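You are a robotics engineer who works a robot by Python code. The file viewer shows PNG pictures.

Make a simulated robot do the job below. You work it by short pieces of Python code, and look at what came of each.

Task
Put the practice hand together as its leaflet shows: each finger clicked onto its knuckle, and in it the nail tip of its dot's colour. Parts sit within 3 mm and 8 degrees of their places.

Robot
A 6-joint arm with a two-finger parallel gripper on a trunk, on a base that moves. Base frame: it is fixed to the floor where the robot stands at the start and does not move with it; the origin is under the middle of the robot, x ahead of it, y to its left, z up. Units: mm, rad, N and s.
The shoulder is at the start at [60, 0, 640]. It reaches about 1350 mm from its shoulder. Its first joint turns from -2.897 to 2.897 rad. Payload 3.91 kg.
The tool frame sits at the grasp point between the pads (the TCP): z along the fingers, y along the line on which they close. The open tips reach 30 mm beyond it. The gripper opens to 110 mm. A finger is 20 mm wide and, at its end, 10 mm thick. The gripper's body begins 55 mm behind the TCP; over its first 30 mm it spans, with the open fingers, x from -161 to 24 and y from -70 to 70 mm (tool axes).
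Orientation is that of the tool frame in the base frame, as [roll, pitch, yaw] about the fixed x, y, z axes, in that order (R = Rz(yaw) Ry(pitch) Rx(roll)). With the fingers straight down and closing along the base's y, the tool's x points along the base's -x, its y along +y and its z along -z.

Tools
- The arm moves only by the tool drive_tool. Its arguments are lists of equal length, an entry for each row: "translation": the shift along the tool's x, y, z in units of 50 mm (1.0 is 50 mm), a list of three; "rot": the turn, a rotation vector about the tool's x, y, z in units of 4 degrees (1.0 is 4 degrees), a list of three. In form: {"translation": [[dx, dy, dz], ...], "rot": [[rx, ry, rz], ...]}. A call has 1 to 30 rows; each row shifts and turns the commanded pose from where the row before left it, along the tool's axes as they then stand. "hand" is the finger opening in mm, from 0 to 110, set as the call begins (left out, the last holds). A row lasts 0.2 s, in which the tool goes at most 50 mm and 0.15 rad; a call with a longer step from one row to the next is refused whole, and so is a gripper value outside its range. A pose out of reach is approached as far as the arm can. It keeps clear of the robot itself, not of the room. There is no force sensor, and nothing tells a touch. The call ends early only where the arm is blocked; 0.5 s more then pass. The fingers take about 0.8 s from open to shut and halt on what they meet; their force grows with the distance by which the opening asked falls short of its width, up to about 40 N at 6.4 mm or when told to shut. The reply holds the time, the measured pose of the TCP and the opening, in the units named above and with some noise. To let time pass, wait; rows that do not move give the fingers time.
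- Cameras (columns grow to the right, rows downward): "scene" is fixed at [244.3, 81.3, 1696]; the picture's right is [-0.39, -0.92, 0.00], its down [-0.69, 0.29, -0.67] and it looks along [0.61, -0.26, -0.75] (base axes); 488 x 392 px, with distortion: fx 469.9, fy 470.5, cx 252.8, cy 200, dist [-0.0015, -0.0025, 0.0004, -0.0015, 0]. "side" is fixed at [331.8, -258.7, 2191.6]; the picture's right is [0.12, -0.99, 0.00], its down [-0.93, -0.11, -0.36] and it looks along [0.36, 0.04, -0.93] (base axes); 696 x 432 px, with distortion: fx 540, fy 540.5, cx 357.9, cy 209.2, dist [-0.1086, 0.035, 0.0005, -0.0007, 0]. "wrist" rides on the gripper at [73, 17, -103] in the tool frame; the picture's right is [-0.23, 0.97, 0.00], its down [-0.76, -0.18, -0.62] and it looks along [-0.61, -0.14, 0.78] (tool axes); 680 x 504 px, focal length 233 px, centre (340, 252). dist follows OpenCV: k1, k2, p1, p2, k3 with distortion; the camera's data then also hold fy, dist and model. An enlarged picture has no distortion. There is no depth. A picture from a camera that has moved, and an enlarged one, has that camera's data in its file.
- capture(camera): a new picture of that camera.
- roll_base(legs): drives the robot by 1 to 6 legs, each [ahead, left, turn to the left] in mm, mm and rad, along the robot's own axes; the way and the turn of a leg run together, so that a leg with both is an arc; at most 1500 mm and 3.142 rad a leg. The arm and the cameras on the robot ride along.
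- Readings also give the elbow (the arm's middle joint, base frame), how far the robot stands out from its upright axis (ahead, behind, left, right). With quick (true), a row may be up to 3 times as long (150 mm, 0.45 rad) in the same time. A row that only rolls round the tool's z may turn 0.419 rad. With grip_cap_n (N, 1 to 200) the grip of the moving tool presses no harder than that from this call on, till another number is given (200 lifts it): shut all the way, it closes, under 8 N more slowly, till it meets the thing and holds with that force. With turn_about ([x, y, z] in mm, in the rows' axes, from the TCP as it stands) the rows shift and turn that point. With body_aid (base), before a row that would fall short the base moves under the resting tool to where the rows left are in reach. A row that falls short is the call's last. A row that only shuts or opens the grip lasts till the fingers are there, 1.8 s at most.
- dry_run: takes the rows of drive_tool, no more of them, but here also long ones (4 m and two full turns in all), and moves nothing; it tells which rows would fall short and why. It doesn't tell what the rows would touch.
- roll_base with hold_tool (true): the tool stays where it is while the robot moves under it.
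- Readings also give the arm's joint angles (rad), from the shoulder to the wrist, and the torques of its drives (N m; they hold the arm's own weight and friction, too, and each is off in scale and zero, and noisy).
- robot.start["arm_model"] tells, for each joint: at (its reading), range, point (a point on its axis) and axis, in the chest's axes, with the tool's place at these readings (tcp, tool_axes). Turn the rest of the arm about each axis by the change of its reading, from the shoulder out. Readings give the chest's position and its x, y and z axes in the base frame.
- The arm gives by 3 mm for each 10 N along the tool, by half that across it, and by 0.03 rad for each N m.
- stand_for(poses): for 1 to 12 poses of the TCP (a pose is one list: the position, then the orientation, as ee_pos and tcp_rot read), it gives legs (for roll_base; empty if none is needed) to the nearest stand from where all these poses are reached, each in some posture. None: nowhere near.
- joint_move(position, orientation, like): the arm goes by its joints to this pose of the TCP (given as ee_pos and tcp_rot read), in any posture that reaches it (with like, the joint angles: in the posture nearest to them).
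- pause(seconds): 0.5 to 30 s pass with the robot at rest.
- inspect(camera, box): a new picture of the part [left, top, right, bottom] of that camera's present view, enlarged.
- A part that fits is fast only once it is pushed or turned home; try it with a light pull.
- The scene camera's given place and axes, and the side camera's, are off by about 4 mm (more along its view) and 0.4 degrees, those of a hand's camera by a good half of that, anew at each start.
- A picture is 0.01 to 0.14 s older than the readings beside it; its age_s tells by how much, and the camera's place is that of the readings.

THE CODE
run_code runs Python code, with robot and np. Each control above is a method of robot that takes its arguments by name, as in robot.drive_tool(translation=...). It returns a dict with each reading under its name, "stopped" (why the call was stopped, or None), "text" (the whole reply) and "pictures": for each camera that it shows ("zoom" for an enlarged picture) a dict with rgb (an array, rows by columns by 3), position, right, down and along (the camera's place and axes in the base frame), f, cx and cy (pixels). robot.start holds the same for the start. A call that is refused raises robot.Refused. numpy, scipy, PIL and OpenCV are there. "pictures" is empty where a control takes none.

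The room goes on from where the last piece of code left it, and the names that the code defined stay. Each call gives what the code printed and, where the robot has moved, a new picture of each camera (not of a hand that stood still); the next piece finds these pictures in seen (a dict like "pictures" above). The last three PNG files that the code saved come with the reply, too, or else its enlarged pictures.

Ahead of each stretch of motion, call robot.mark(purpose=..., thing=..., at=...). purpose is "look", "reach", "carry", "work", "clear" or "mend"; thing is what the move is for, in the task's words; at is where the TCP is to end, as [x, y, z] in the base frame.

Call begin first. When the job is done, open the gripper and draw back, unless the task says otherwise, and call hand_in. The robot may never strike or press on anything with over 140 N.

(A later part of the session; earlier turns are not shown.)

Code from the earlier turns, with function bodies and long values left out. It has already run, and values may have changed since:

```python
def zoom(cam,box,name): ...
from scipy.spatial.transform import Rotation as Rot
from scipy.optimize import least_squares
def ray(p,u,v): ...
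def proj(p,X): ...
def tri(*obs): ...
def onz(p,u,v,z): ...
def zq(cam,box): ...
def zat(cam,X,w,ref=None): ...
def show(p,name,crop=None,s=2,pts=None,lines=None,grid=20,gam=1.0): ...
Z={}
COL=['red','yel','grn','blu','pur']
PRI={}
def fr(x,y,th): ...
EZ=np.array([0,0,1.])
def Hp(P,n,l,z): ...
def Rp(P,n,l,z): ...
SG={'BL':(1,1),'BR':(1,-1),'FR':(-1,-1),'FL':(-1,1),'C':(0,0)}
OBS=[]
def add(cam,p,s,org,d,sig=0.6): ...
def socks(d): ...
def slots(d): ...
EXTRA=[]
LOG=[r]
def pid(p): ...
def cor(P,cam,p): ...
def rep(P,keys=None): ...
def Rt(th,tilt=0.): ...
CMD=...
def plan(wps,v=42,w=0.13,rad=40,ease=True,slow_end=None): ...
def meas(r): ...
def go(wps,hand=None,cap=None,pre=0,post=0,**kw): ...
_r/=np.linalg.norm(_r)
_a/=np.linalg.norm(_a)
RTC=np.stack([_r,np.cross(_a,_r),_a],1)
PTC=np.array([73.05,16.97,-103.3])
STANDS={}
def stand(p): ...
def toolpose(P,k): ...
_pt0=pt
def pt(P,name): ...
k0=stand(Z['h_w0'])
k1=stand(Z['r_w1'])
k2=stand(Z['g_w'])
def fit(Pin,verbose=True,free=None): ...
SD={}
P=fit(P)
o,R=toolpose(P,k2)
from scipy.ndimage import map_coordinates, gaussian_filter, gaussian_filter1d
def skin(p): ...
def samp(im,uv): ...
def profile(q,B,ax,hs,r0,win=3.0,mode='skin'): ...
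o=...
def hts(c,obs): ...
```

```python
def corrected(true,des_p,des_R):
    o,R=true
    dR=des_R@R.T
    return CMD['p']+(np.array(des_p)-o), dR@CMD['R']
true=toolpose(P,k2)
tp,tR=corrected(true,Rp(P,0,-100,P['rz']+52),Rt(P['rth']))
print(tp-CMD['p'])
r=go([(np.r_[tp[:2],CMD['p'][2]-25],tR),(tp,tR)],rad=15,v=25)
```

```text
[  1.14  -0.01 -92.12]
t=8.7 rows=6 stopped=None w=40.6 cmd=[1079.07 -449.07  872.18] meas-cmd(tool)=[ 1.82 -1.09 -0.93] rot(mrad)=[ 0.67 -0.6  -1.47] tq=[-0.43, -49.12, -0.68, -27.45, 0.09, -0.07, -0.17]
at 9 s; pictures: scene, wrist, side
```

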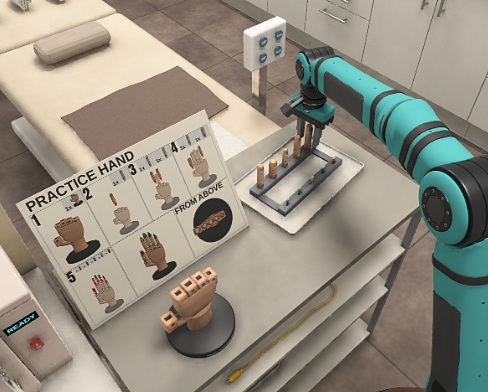

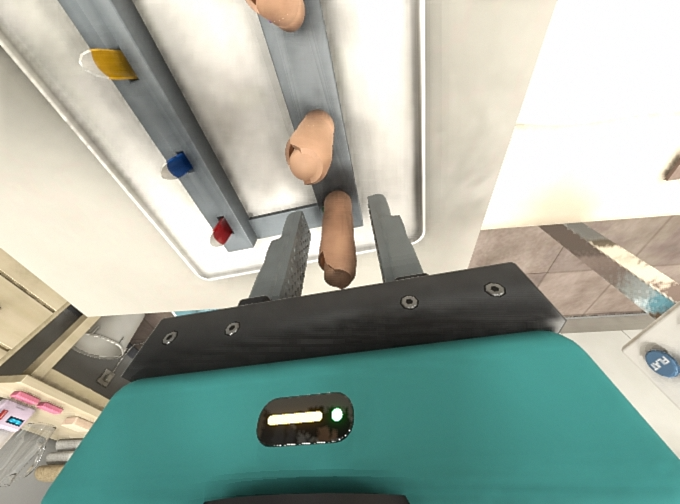

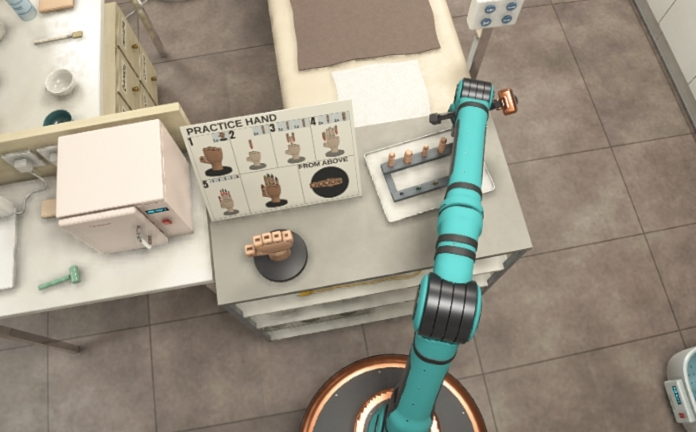

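```python
Z['g2_w']=zq('wrist',[270,180,410,295]); Z['g2_w2']=zq('wrist',[150,140,290,260]); Z['g2_sc']=zq('scene',[270,105,350,170]); Z['g2_w3']=zq('wrist',[70,20,210,125]); Z['g2_w4']=zq('wrist',[255,105,368,190])
k3=stand(Z['g2_w'])
def box(P,F,n0,n1,l0,l1,z): return np.array([F(P,n,l,z) for n,l in[(n0,l0),(n0,l1),(n1,l1),(n1,l0),(n0,l0)]])
def racklines(P):
    L=[np.array([pt(P,f'{b}.{k}') for k in['BL','BR','FR','FL','BL']]) for b in['fbar','nbar']+['slot.'+c for c in COL]]
    return L
def over(cam,p,name,L,**kw):
    q=cor(P,cam,p); return show(p,name,lines=[proj(q,l) for l in L],**kw)
show(Z['g2_w'],'a',s=2); show(Z['g2_w2'],'b',s=2); show(Z['g2_sc'],'c',s=2.5)
q=cor(P,'wrist',Z['g2_w']); o,s=profile(q,Rp(P,0,-100,P['rz']),EZ,np.arange(2,70,5),9.5,mode='rgb');print(o.T)
o,R=toolpose(P,k3);print('finger base in tool',R.T@(Rp(P,0,-100,P['rz'])-o),'rot vs rack',Rot.from_matrix(Rt(P['rth']).T@R).as_rotvec()*1000)
```

```text
[[ 2.    7.   12.   17.   22.   27.   32.   37.   42.   47.   52.   57.   62.   67.  ]
 [ 1.84  1.78  1.81  1.8   1.85  1.79  1.8   1.75  1.75  1.76  1.76  1.75  1.74  1.63]
 [ 9.78  9.6   9.45  9.48  9.67  9.79  9.8   9.65  9.47  9.52  9.72  9.79  9.78  9.55]]
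finger base in tool [ 0.23  1.87 50.6 ] rot vs rack [-0.87 -2.9  -1.03]
at 9 s; pictures: a.png, b.png, c.png
```

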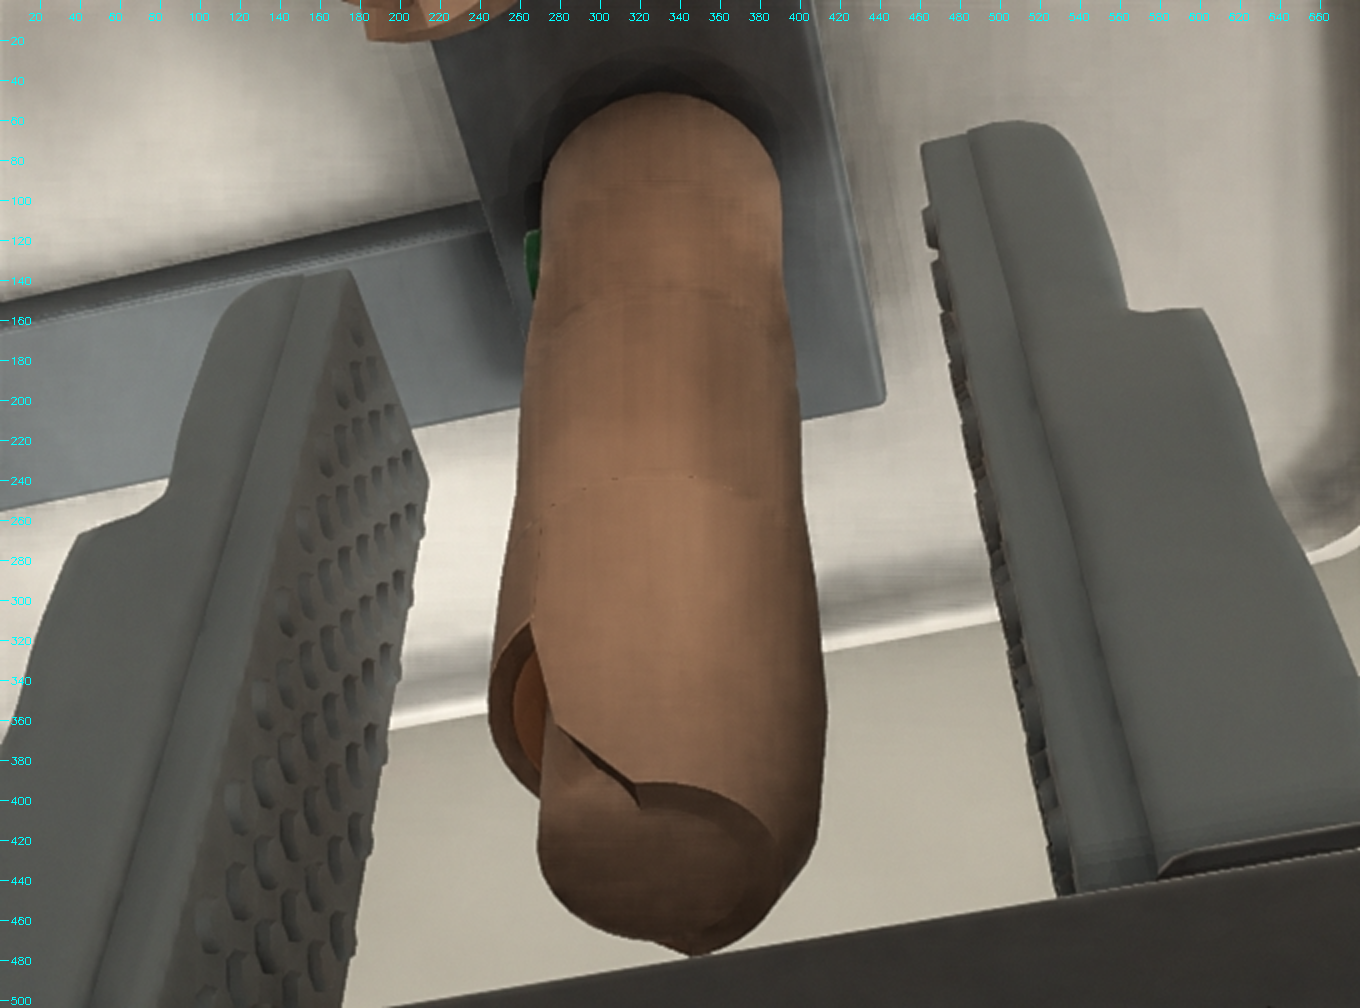

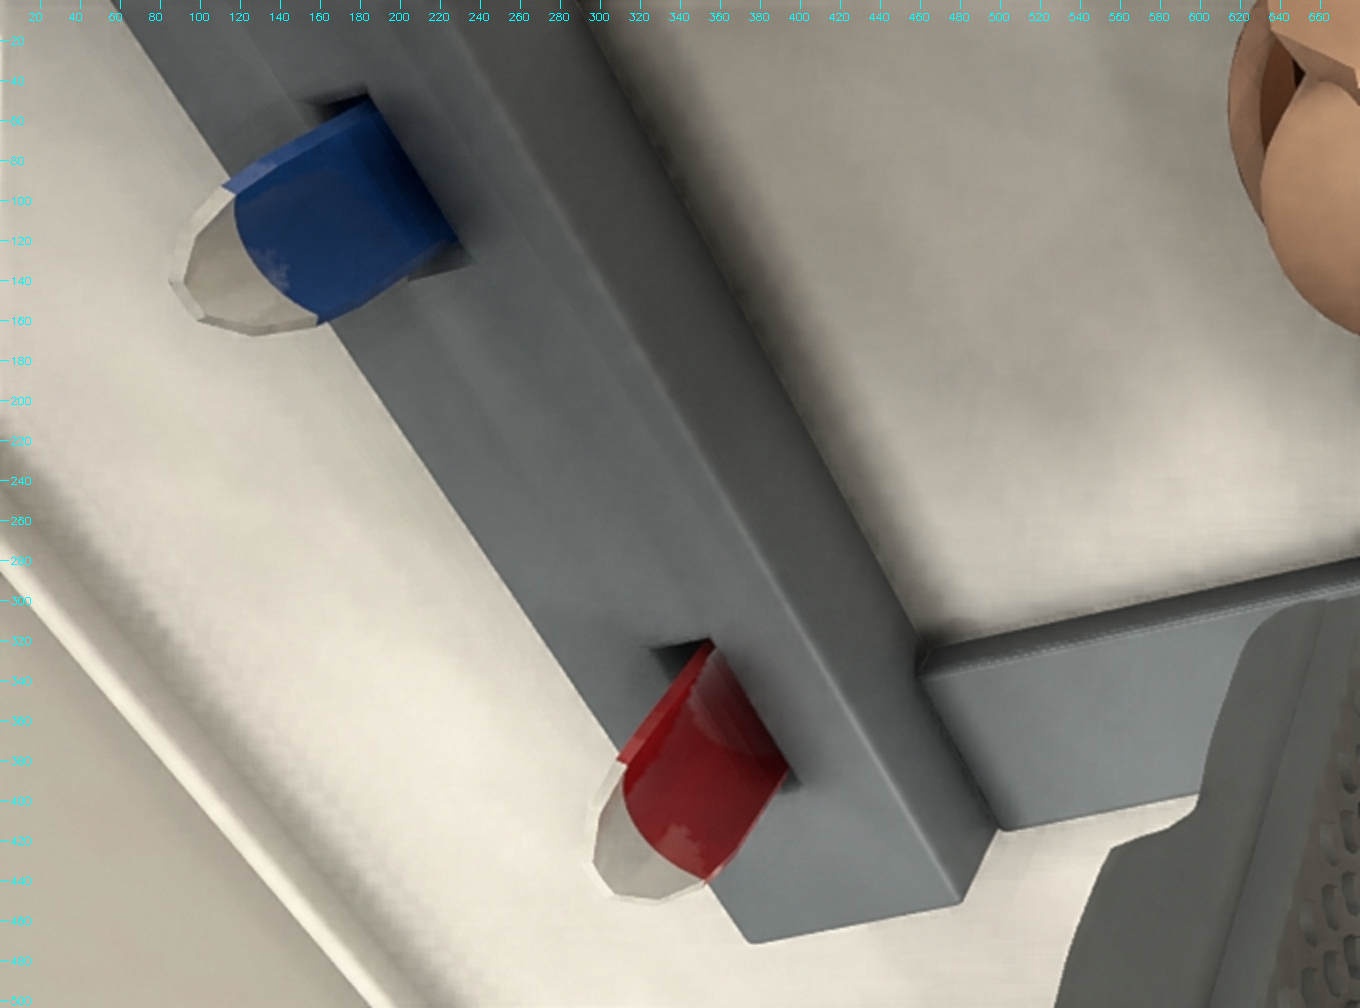

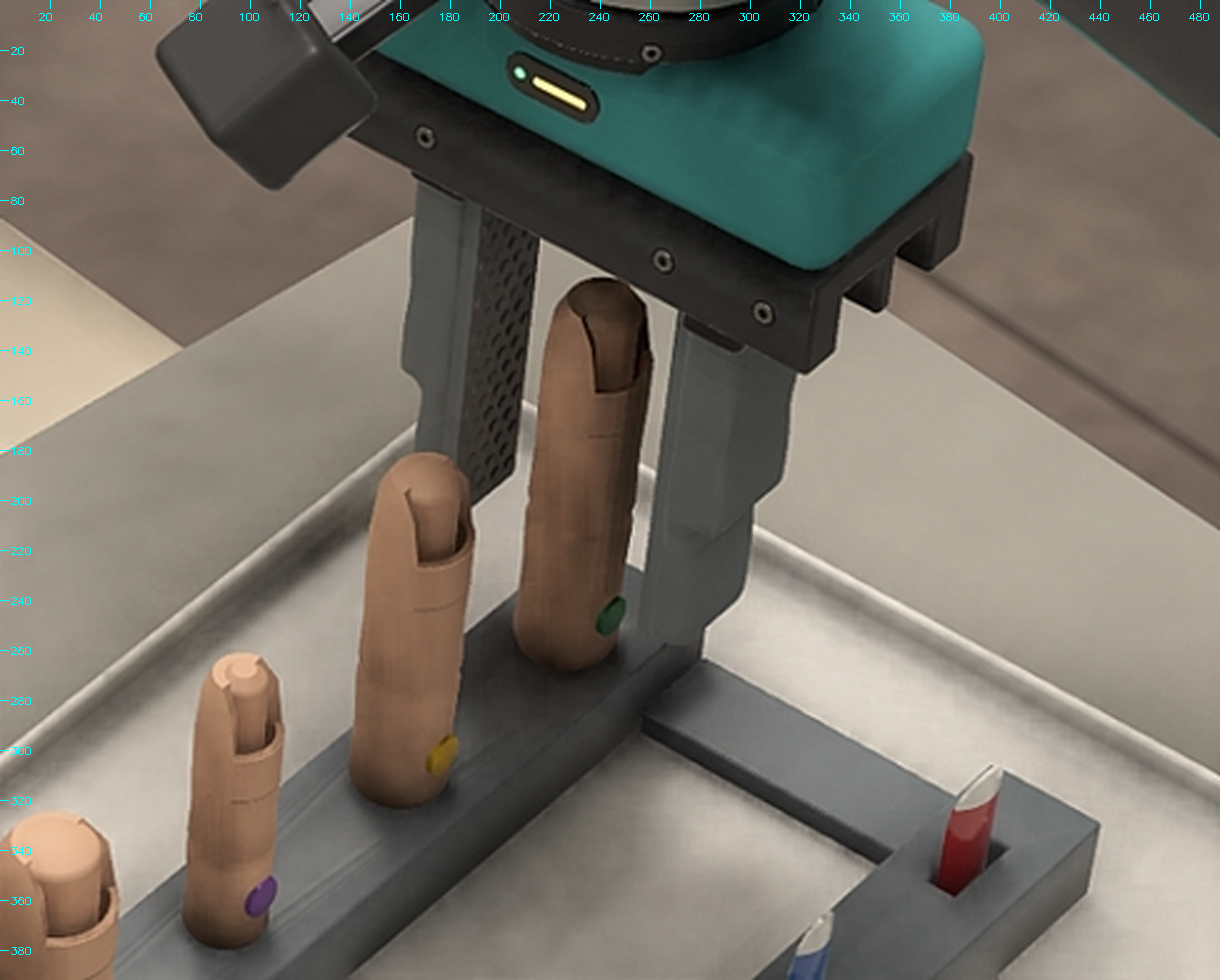

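```python
def stand(p):
    k=pid(p); STANDS[k]={a:b for a,b in p.items() if a!='rgb'}
    for i in range(6):
        P.setdefault(f'{k}_{i}',0.); PRI[f'{k}_{i}']=(0,1.0 if i<3 else 0.002)
    return k
for k in list(STANDS): stand(STANDS[k])
add('wrist',Z['g2_w'],2,(0,0),{'fbar.BR':(887,403),f'pad.{k3}.-1.-1.400':(430,482),f'pad.{k3}.-1.1.400':(349,268),f'pad.{k3}.1.1.400':(920,145)},sig=1.2)
add('wrist',Z['g2_w2'],2,(0,0),{'nbar.FR':(750,945),'nbar.BR':(962,903),'slot.red.FL':(651,650),'slot.red.BL':(711,637),'slot.red.BR':(803,786),'slot.blu.BL':(367,93),'slot.blu.BR':(472,264)},sig=1.0)
add('scene',Z['g2_sc'],2.5,(0,0),{f'pad.{k3}.1.-1.400':(513,469)},sig=0.8)
r=go([],hand=0,post=1)
Z['g3_w']=zq('wrist',[270,180,410,295]); Z['g3_sc']=zq('scene',[270,105,350,170])
show(Z['g3_w'],'a',s=1.5)
```

```text
t=9.5 rows=1 stopped=None w=18.6 cmd=[1079.07 -449.07  872.18] meas-cmd(tool)=[ 1.91 -0.82 -0.53] rot(mrad)=[ 1.67 -0.6  -1.47] tq=[0.35, -50.23, -0.04, -27.52, 0.06, 0.14, -0.22]
at 10 s; pictures: scene, wrist, side, a.png
```

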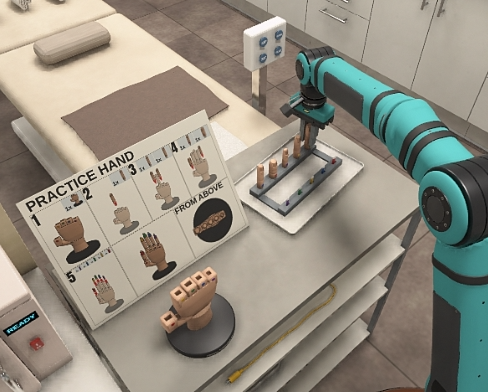

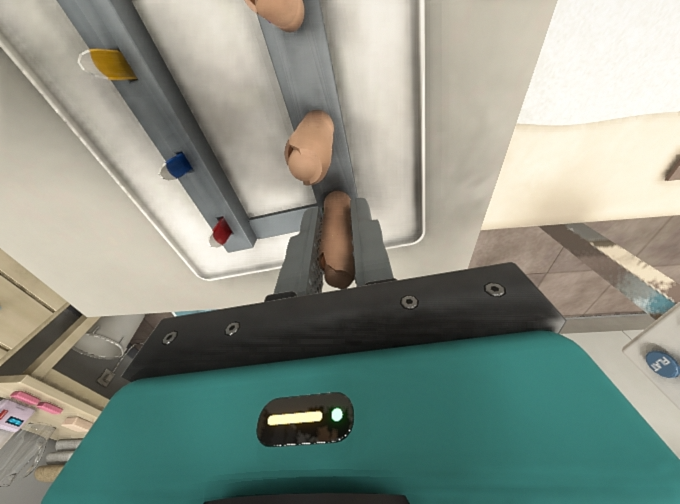

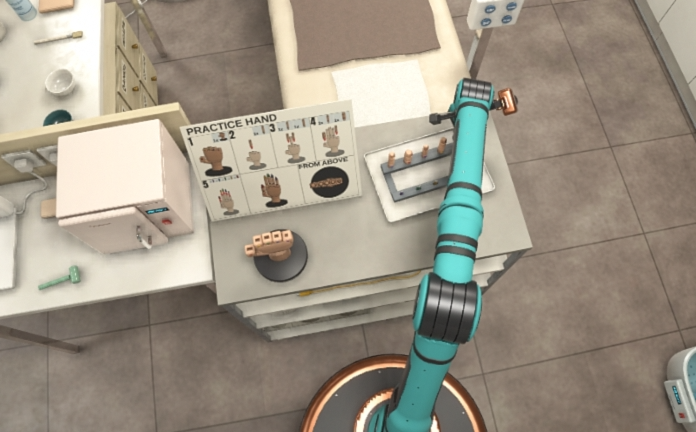

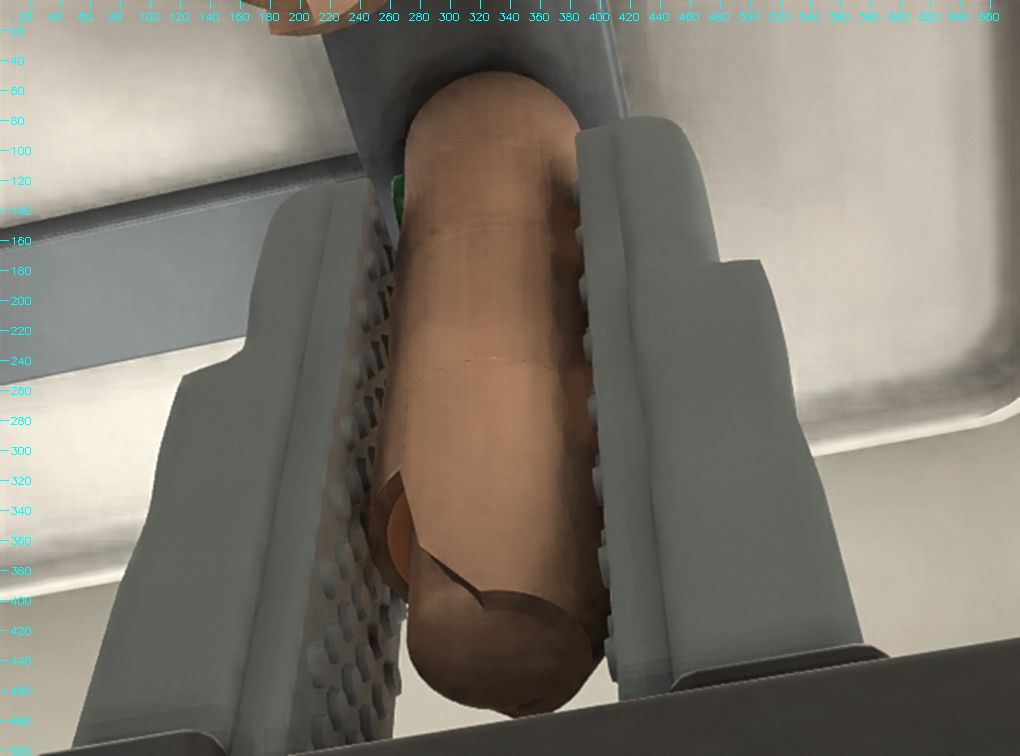

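```python
P=fit(P);rep(P)
o,R=toolpose(P,k3);print('finger base in tool',R.T@(Rp(P,0,-100,P['rz'])-o),'rot vs rack',Rot.from_matrix(Rt(P['rth']).T@R).as_rotvec()*1000)
OFF={'rack':(CMD['p']-o,CMD['R']@R.T)}
print(OFF['rack'][0],Rot.from_matrix(OFF['rack'][1]).as_rotvec()*1000)
Rh=Rt(P['hth']); tg=Hp(P,0,0,P['z_grn']+80)+OFF['rack'][0]
robot.mark(purpose='carry',thing='middle finger (green dot)',at=list(Hp(P,0,0,P['z_grn']+52)))
c=CMD['p'].copy()
r=go([(c+[0,0,35],None),(c+[-8,4,135],None),(tg+[45,-55,35],Rh),(tg+[0,0,15],Rh),(tg,Rh)],rad=[10,70,50,10],v=45)
```

```text
rms 0.8865876085561187
  big wrist slot.yel.BR [1.21 2.57]
hx=696.57, hy=6.87, hth=0.3356, sd=8.25, rx=1033.77, ry=-357.39, rth=0.4438, rz=820.98, L=249.16, W=29.42, D=90.18, W2=23.12, rz2=821.28, nd=5.18, pitch=1.00, a_red=52.53, z_red=910.46, w_red=14.51, nw_red=16.96, dr_red=10.84, a_yel=23.08, z_yel=964.81, w_yel=11.50, nw_yel=13.51, dr_yel=8.95, z_grn=969.76, w_grn=12.82, nw_grn=14.54, dr_grn=9.37, a_blu=-23.07, z_blu=965.94, w_blu=9.77, nw_blu=13.27, dr_blu=8.41, a_pur=-45.98, z_pur=956.95, w_pur=8.38, nw_pur=11.21, dr_pur=7.40, dz=11.66, scene0=-0.75, scene1=1.01, scene2=-1.69, scene3=-0.0020, scene4=0.0067, scene5=-0.0034, side0=0.0509, side1=1.06, side2=1.26, side3=-0.0017, side4=-0.0022, side5=-0.0025, wrist0=1.65, wrist1=-0.82, wrist2=-1.31, wrist3=0.0029, wrist4=-0.0014, wrist5=0.0009, no=0.1500, px=9.84, py=1.10, pz=29.99
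finger base in tool [ 0.04 -0.19 52.12] rot vs rack [-1.3  -3.98 -1.55]
[ 2.31 -1.58 -0.92] [ 2.28 -1.1  -1.62]
t=14.8 rows=20 stopped=None w=18.6 cmd=[ 698.89    5.29 1048.85] meas-cmd(tool)=[ 0.23 -2.76 -1.75] rot(mrad)=[ 3.59  0.99 -3.57] tq=[0.09, -24.21, -0.47, -27.9, 0.02, 0.3, -0.21]
at 15 s; pictures: scene, wrist, side
```

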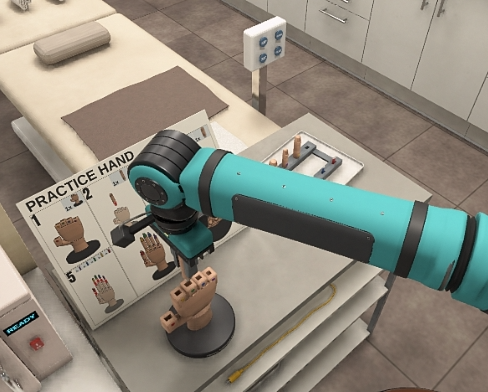

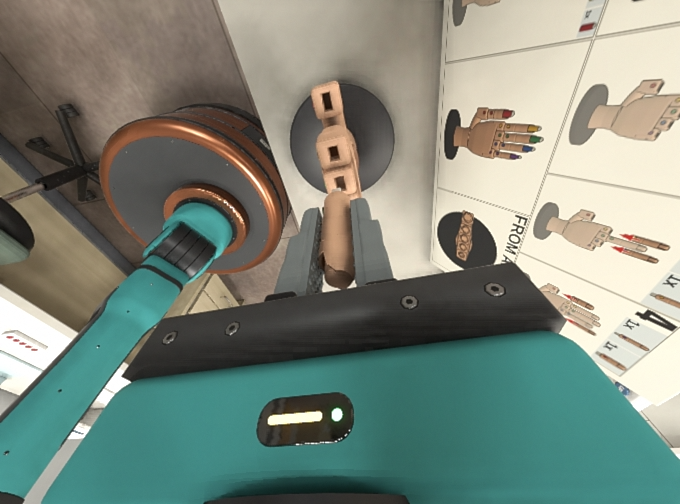

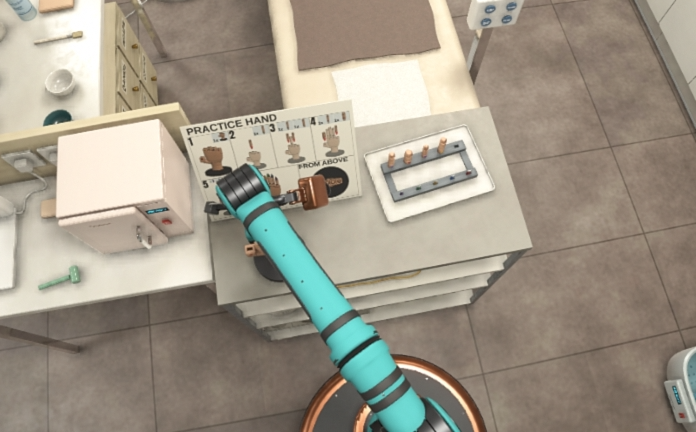

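```python
Z['i_w']=zq('wrist',[282,130,395,214]); Z['i_w2']=zq('wrist',[275,75,388,159]); Z['i_w3']=zq('wrist',[270,180,410,295]);Z['i_sc']=zq('scene',[155,245,235,310]); Z['i_sc2']=zq('scene',[155,275,235,340])
Z['leaf']=zq('wrist',[440,100,553,184]); Z['leaf2']=zq('wrist',[425,200,520,275]); Z['i_si']=zq('side',[395,115,511,187])
k4=stand(Z['i_w'])
show(Z['i_w'],'a',s=2); show(Z['i_w2'],'b',s=2); show(Z['i_sc'],'c',s=3,crop=[60,0,420,330])
```

```text
at 15 s; pictures: a.png, b.png, c.png
```

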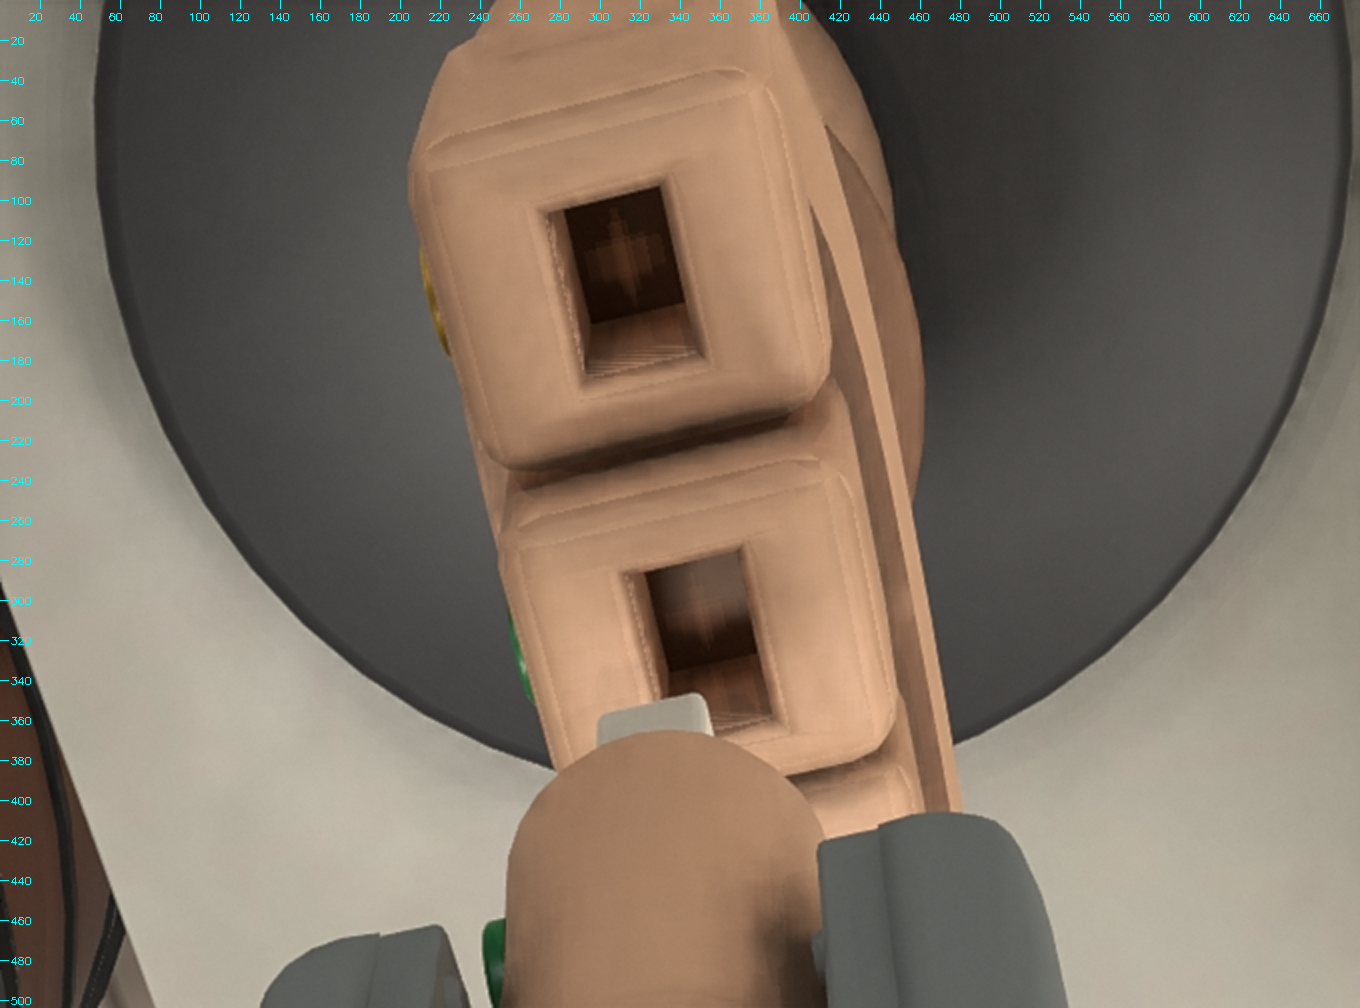

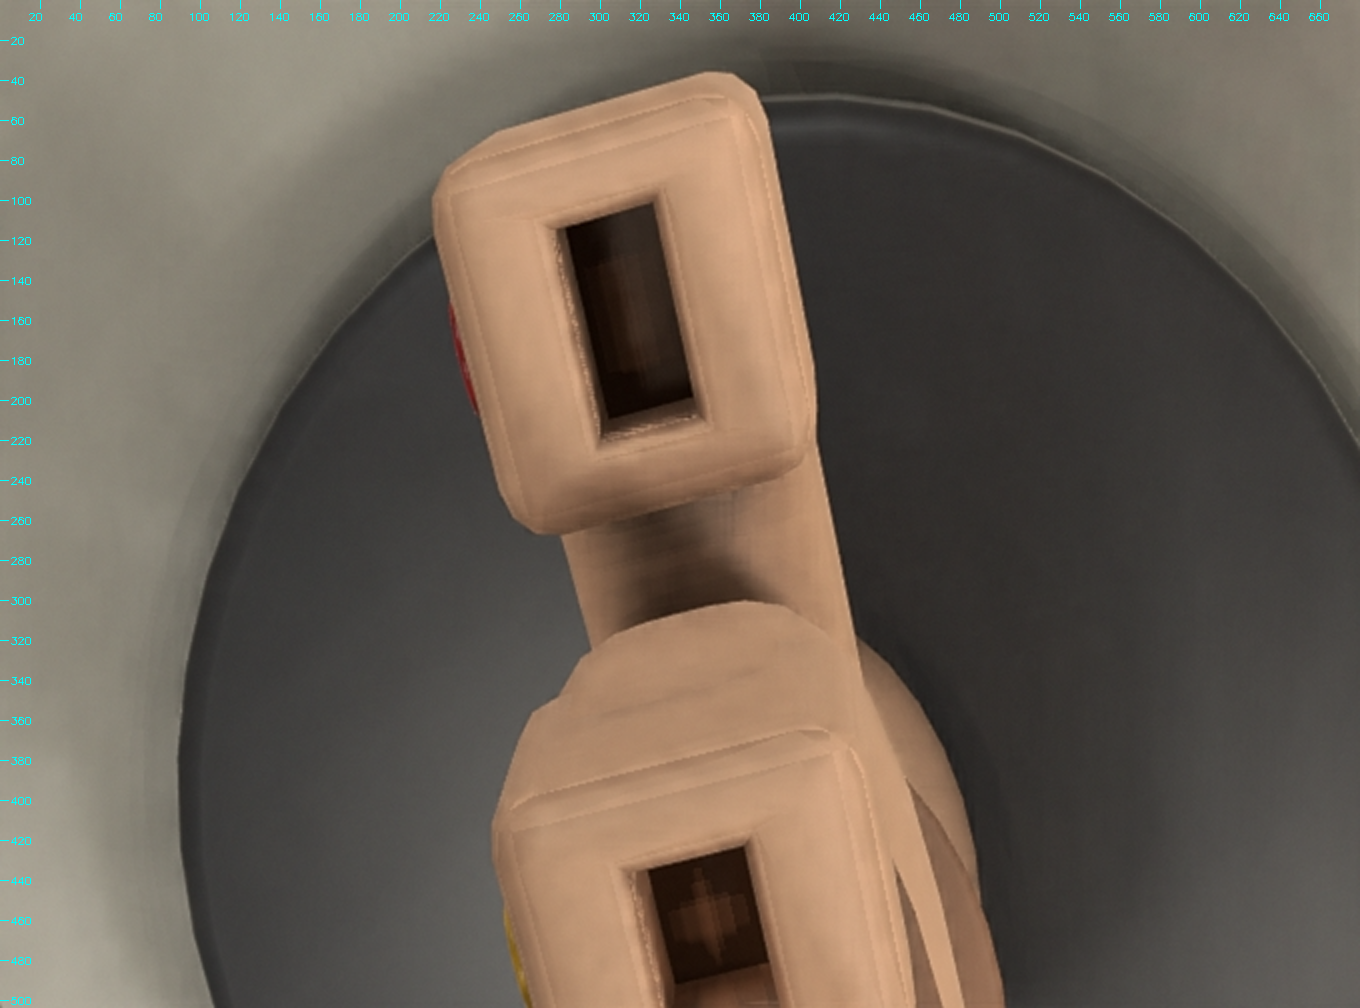

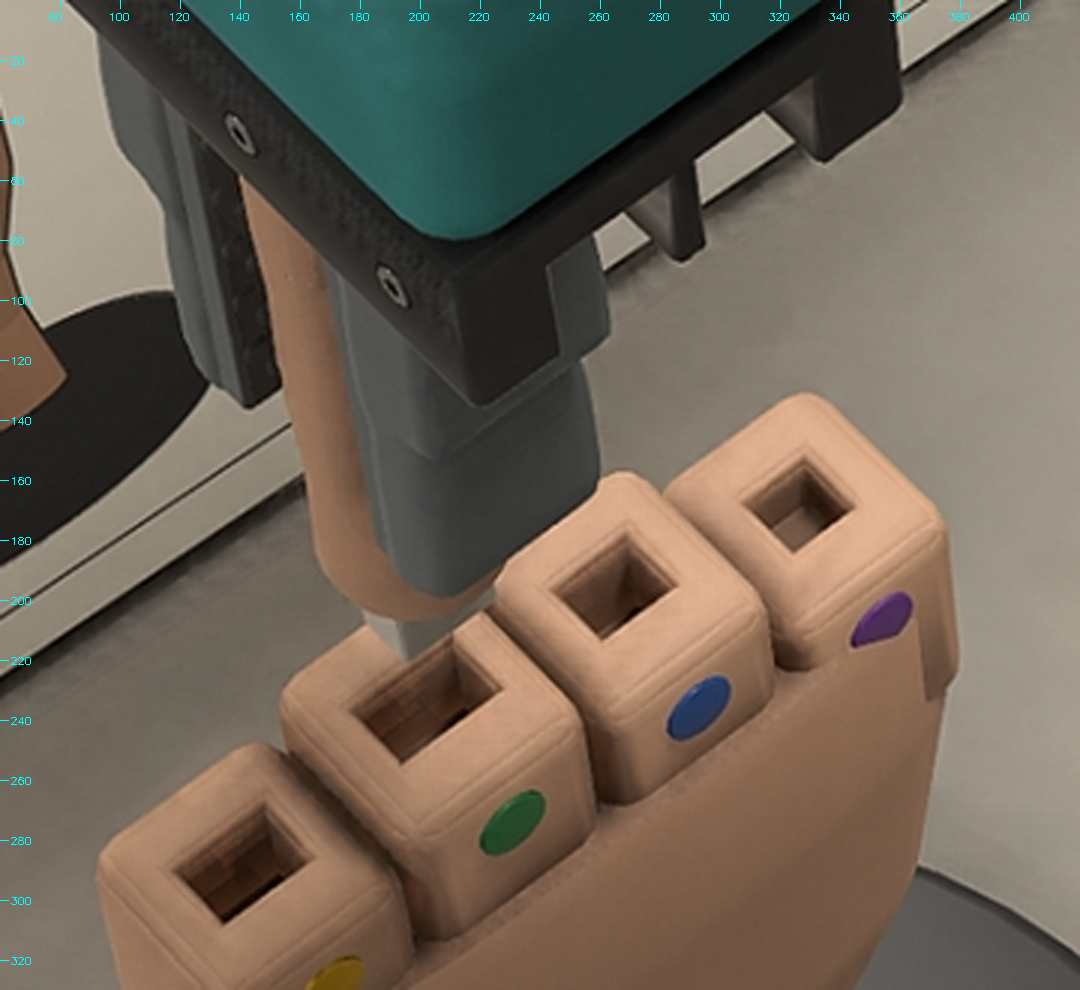

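```python
_pt1=pt
def pt(P,name):
    t=name.split('.')
    if t[0]=='peg':   # peg.stand.colour.corner ; tool x = left, tool y = back
        o,R=toolpose(P,t[1]);c=t[2];s=SG[t[3]];a=P['pga_'+c]
        l,n=s[1]*P['pgw_'+c]/2,s[0]*P['pgd']/2
        return o+R@np.array([P['pgx_'+c]+l*np.cos(a)-n*np.sin(a),P['pgy_'+c]+l*np.sin(a)+n*np.cos(a),P['pgz_'+c]])
    return _pt1(P,name)
P.update(pgd=6.5,pga_grn=0.,pgw_grn=11.,pgx_grn=0.,pgy_grn=0.,pgz_grn=64.)
add('wrist',Z['i_w'],2,(0,0),socks({'yel':[(667,178),(708,358),(583,392),(541,211)],'grn':[(746,543),(784,727),None,(622,574)]}),sig=1.3)
add('wrist',Z['i_w2'],2,(0,0),socks({'red':[(660,194),(707,419),(599,449),(551,228)]}),sig=1.3)
add('wrist',Z['i_w'],2,(0,0),{f'peg.{k4}.grn.FL':(597,714),f'peg.{k4}.grn.BL':(704,690),f'pad.{k4}.1.1.186':(816,843),f'pad.{k4}.-1.1.186':(443,923)},sig=1.0)
add('scene',Z['i_sc'],3,(60,0),{f'peg.{k4}.grn.BL':(366,623),f'peg.{k4}.grn.FL':(405,663),f'peg.{k4}.grn.FR':(481,611),f'pad.{k4}.1.1.186':(246,409)},sig=0.6)
add('scene',Z['i_sc'],3,(60,0),socks({'yel':[(171,873),(266,800),(316,857),(222,926)],'grn':[(349,712),None,(504,688),(401,764)],'blu':[(551,592),(627,531),(680,586),(603,642)],'pur':[(741,505),(805,454),(857,506),(793,554)]}))
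P=fit(P);rep(P)
def rel_hand(P,X):
    o,N,Lf=fr(P['hx'],P['hy'],P['hth']); return np.array([(X-o)@N,(X-o)@Lf,X[2]])
o,R=toolpose(P,k4)
print('peg n,l,z',rel_hand(P,pt(P,f'peg.{k4}.grn.C')),'sock z',P['z_grn'],'tcp',rel_hand(P,o),'rot vs hand',Rot.from_matrix(Rt(P['hth']).T@R).as_rotvec()*1000,'cmd-true',CMD['p']-o)
L=[np.array([pt(P,f'sock.{c}.{k}') for k in['BL','BR','FR','FL','BL']]) for c in COL]+[np.array([pt(P,f'peg.{k4}.grn.{k}') for k in['BL','BR','FR','FL','BL']])]
over('wrist',Z['i_w'],'a',L,s=2.5,crop=[200,60,460,430]);over('scene',Z['i_sc'],'b',L,s=5,crop=[130,150,300,290])
```

```text
rms 0.8748419860776103
  big scene sock.red.BR [-1.88 -0.76]
  big wrist slot.yel.BR [1.12 2.32]
hx=696.91, hy=6.97, hth=0.3361, sd=8.29, rx=1034.09, ry=-357.41, rth=0.4435, rz=820.76, L=249.16, W=29.38, D=90.16, W2=23.11, rz2=821.01, nd=5.18, pitch=1.00, a_red=52.55, z_red=910.36, w_red=14.41, nw_red=16.96, dr_red=10.82, a_yel=23.08, z_yel=964.70, w_yel=11.50, nw_yel=13.49, dr_yel=8.92, z_grn=969.62, w_grn=12.88, nw_grn=14.54, dr_grn=9.34, a_blu=-23.06, z_blu=965.70, w_blu=9.79, nw_blu=13.25, dr_blu=8.39, a_pur=-46.00, z_pur=956.75, w_pur=8.43, nw_pur=11.21, dr_pur=7.38, dz=11.65, scene0=-0.70, scene1=1.25, scene2=-1.39, scene3=-0.0018, scene4=0.0065, scene5=-0.0029, side0=0.3468, side1=0.81, side2=1.23, side3=-0.0017, side4=-0.0024, side5=-0.0023, wrist0=1.55, wrist1=-0.94, wrist2=-0.72, wrist3=0.0027, wrist4=-0.0008, wrist5=0.0013, no=0.1521, px=9.80, py=0.89, pz=29.98, pgd=6.68, pga_grn=0.0032, pgw_grn=9.04, pgx_grn=1.08, pgy_grn=-0.2673, pgz_grn=63.07
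peg n,l,z [ -2.37   0.26 988.06] sock z 969.6173187516148 tcp [  -1.88   -0.73 1051.13] rot vs hand [ 3.38 -1.24 -2.37] cmd-true [ 3.51 -0.36 -2.28]
at 15 s; pictures: a.png, b.png
```

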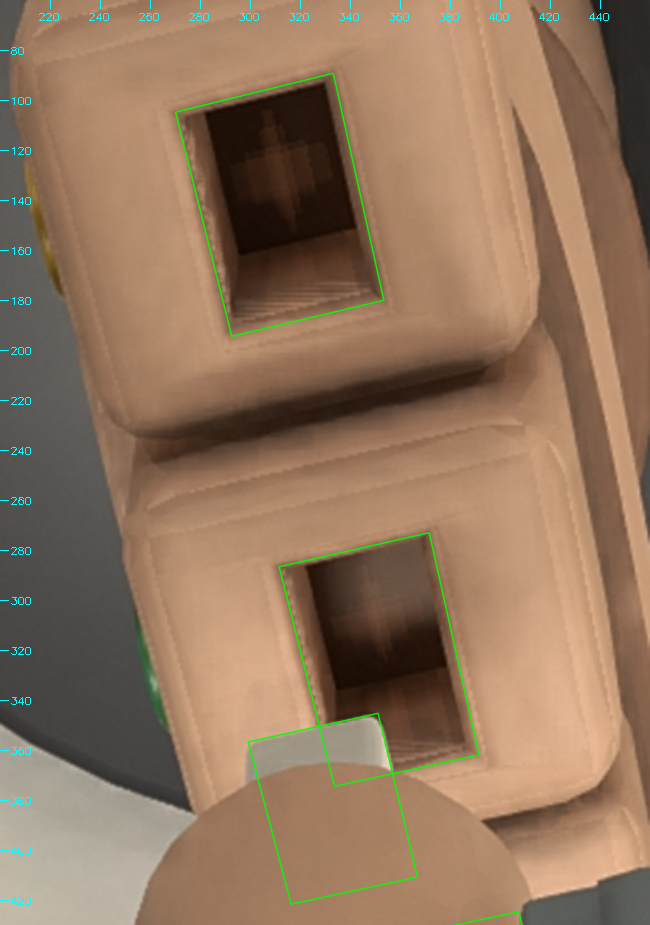

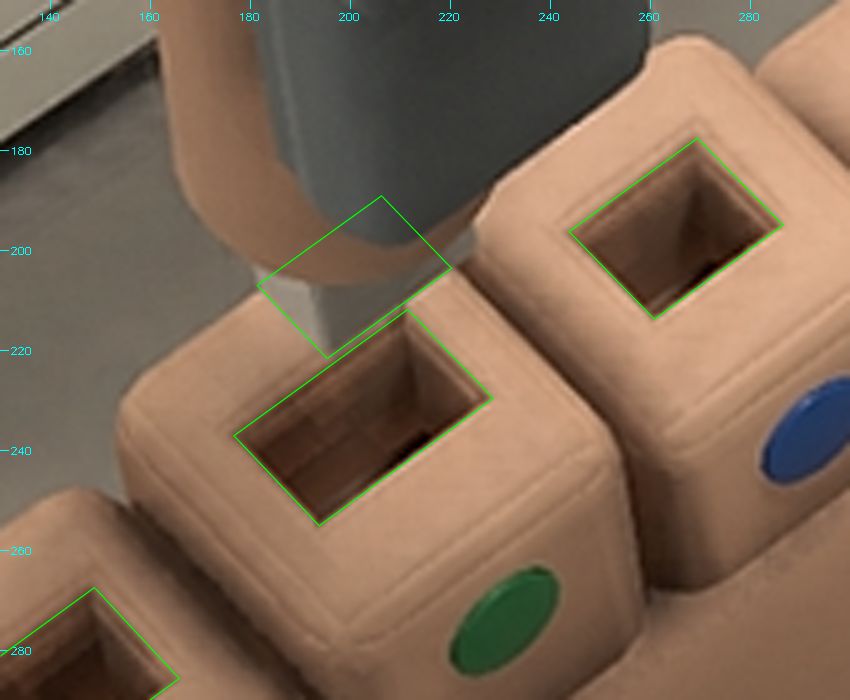

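```python
OBS[:]=[o for o in OBS if o[2]!=f'peg.{k4}.grn.FR']
EXTRA.append(lambda P:[(P['pgw_'+c]-(P['w_'+c]-P['sd']+P['pgd']))/0.05 for c in COL if 'pgw_'+c in P])
P=fit(P,False);rep(P,['pg'])
o,R=toolpose(P,k4)
print('peg n,l,z',rel_hand(P,pt(P,f'peg.{k4}.grn.C')))
peg=np.array([P['pgx_grn'],P['pgy_grn'],P['pgz_grn']]);Rh=Rt(P['hth'])
tp,tR=corrected((o,R),Hp(P,0,0,P['z_grn']+2.0)-Rh@peg,Rh)
print(tp-CMD['p'])
r=go([(np.r_[tp[:2],tp[2]+6],tR),(tp,tR)],rad=4,v=8)
Z['j_w']=zq('wrist',[282,150,395,234]);Z['j_sc']=zq('scene',[155,245,235,310]);k5=stand(Z['j_w'])
show(Z['j_w'],'a',s=3,crop=[180,40,500,340]); show(Z['j_sc'],'b',s=5,crop=[130,150,300,290])
```

```text
rms 0.8770240107235385
pgd=6.68, pga_grn=0.0020, pgw_grn=11.28, pgx_grn=-0.0391, pgy_grn=-0.2631, pgz_grn=63.06
peg n,l,z [ -2.36  -0.85 988.07]
[  1.77   1.44 -16.45]
t=15.9 rows=3 stopped=None w=18.6 cmd=[ 700.66    6.73 1032.4 ] meas-cmd(tool)=[ 1.5  -1.34 -2.5 ] rot(mrad)=[ 6.98 -0.25 -5.95] tq=[-0.52, -24.55, 0.32, -27.92, -0.08, 0.16, -0.22]
at 16 s; pictures: scene, wrist, side, a.png, b.png
```

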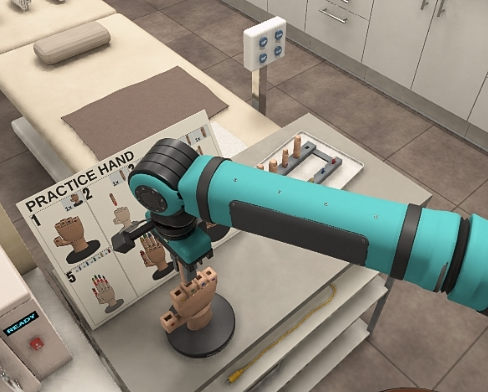

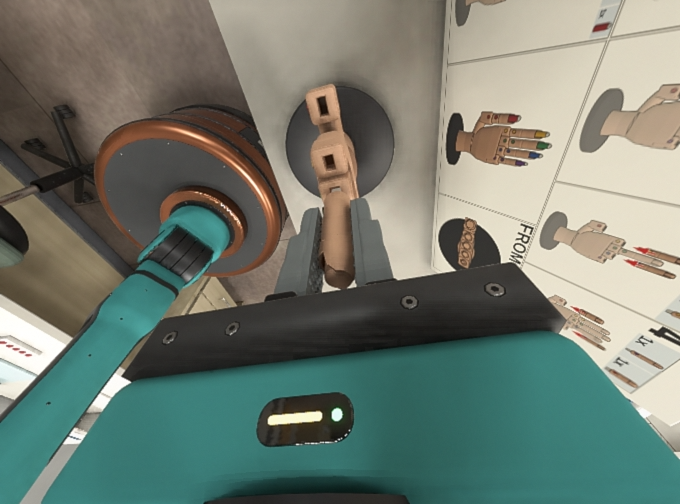

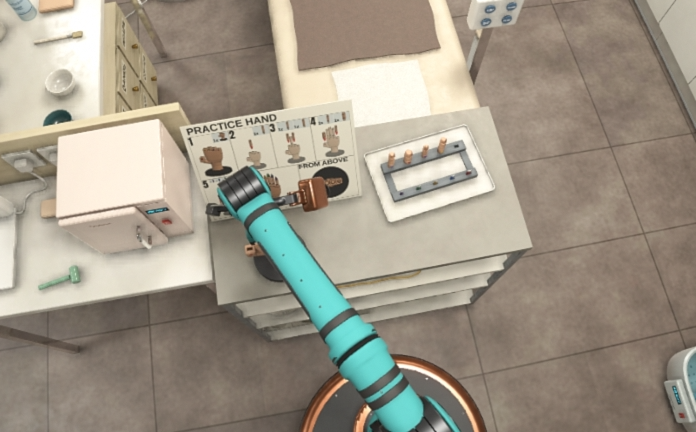

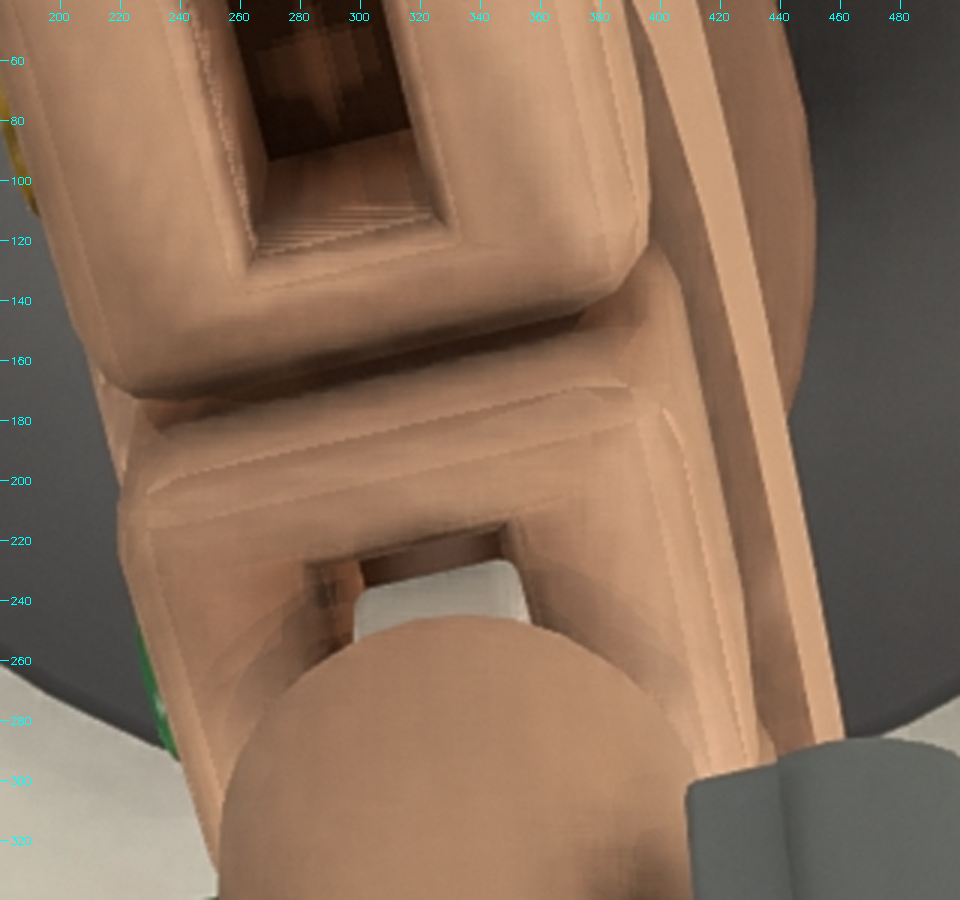

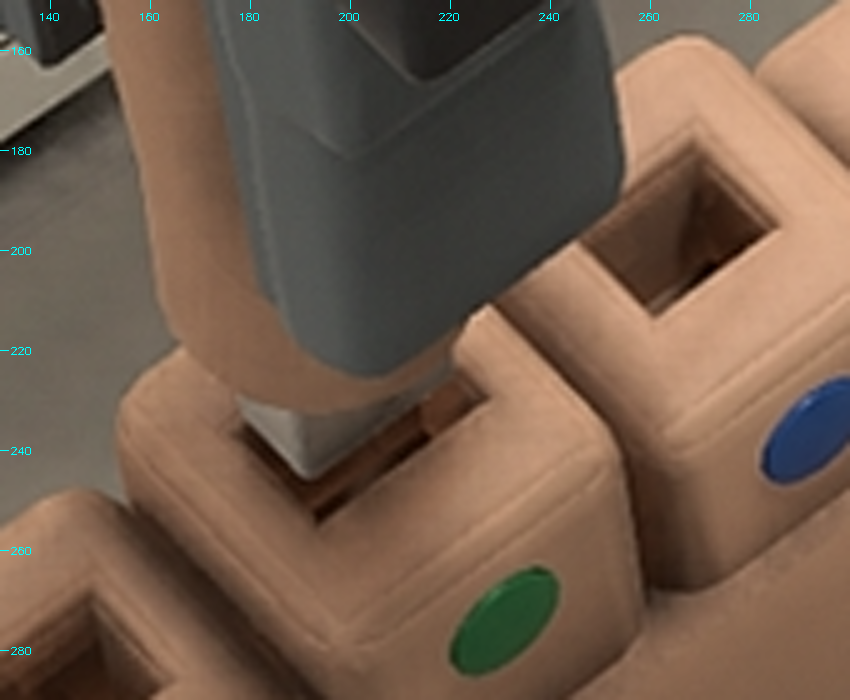

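```python
add('wrist',Z['j_w'],3,(180,40),socks({'yel':[None,(446,224),(247,268),None],'grn':[(513,520),None,None,(303,566)]}),sig=1.3)
add('wrist',Z['j_w'],3,(180,40),{f'peg.{k5}.grn.FL':(356,592),f'peg.{k5}.grn.BL':(517,556)},sig=1.0)
add('scene',Z['j_sc'],5,(130,150),{f'peg.{k5}.grn.BL':(240,412),f'peg.{k5}.grn.FL':(308,480)},sig=0.6)
P=fit(P,True,free=[k5,'pg']);rep(P,['pg'])
o,R=toolpose(P,k5)
print('peg n,l,z',rel_hand(P,pt(P,f'peg.{k5}.grn.C')),'sock z',P['z_grn'],'tcp',rel_hand(P,o),'rot vs hand',Rot.from_matrix(Rt(P['hth']).T@R).as_rotvec()*1000,'cmd-true',CMD['p']-o)
print(LOG[-2]['joint angles'],LOG[-1]['joint angles'])
```

```text
rms 0.8810161580190072
  big scene sock.red.BR [-1.88 -0.76]
  big wrist slot.yel.BR [1.12 2.32]
pgd=6.73, pga_grn=-0.0008, pgw_grn=11.33, pgx_grn=-0.0652, pgy_grn=-0.2404, pgz_grn=63.06
peg n,l,z [  1.07  -0.1  971.37] sock z 969.6173592786344 tcp [   1.52    0.09 1034.43] rot vs hand [ 3.34 -1.92 -2.8 ] cmd-true [ 2.34 -0.83 -2.03]
[-0.757, -0.061, 0.0, 1.674, 0.0, 1.529, 1.984] [-0.757, -0.058, 0.0, 1.698, 0.0, 1.499, 1.984]
at 16 s; pictures: none, as the robot has not moved
```

```python
def rows(steps,hand=None,cap=None):
    "steps: base-frame shifts, one per row"
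    R=CMD['R'];tr=[(R.T@np.array(s,float)/50).tolist() for s in steps]
    a={} if hand is None else {'hand':hand}
    if cap: a['grip_cap_n']=cap
    r=robot.drive_tool(translation=tr,rot=[[0,0,0]]*len(tr),**a)
    CMD['p']=CMD['p']+np.sum(steps,0); r['cmd']=(CMD['p'].copy(),R.copy()); LOG.append(r)
    m,Rm=meas(r);p=CMD['p']
    print(f"t={r['time']} rows={len(tr)} stopped={r['stopped']} w={r['width']} cmd={p} meas-cmd(tool)={R.T@(m-p)} rot(mrad)={Rot.from_matrix(R.T@Rm).as_rotvec()*1000} tq={r['joint torques']}")
    return r
def hv(n,l,z): o,N,Lf=fr(0,0,P['hth']); return n*N+l*Lf+z*EZ
def rv(n,l,z): o,N,Lf=fr(0,0,P['rth']); return n*N+l*Lf+z*EZ
r=rows([hv(-0.9,0.05,-0.7),hv(0,0,-2),hv(0,0,-2.5),hv(0,0,-2)])
Z['k_w']=zq('wrist',[282,150,395,234]);Z['k_sc']=zq('scene',[155,245,235,310])
show(Z['k_w'],'a',s=3,crop=[180,40,500,340]); show(Z['k_sc'],'b',s=5,crop=[130,150,300,290])
```

```text
t=17.1 rows=4 stopped=None w=18.6 cmd=[ 699.79    6.48 1025.2 ] meas-cmd(tool)=[ 1.9  -1.13 -1.1 ] rot(mrad)=[ 4.97 -2.24 -5.95] tq=[-0.77, -23.24, -0.67, -27.25, 0.19, 0.45, -0.13]
at 17 s; pictures: scene, wrist, side, a.png, b.png
```

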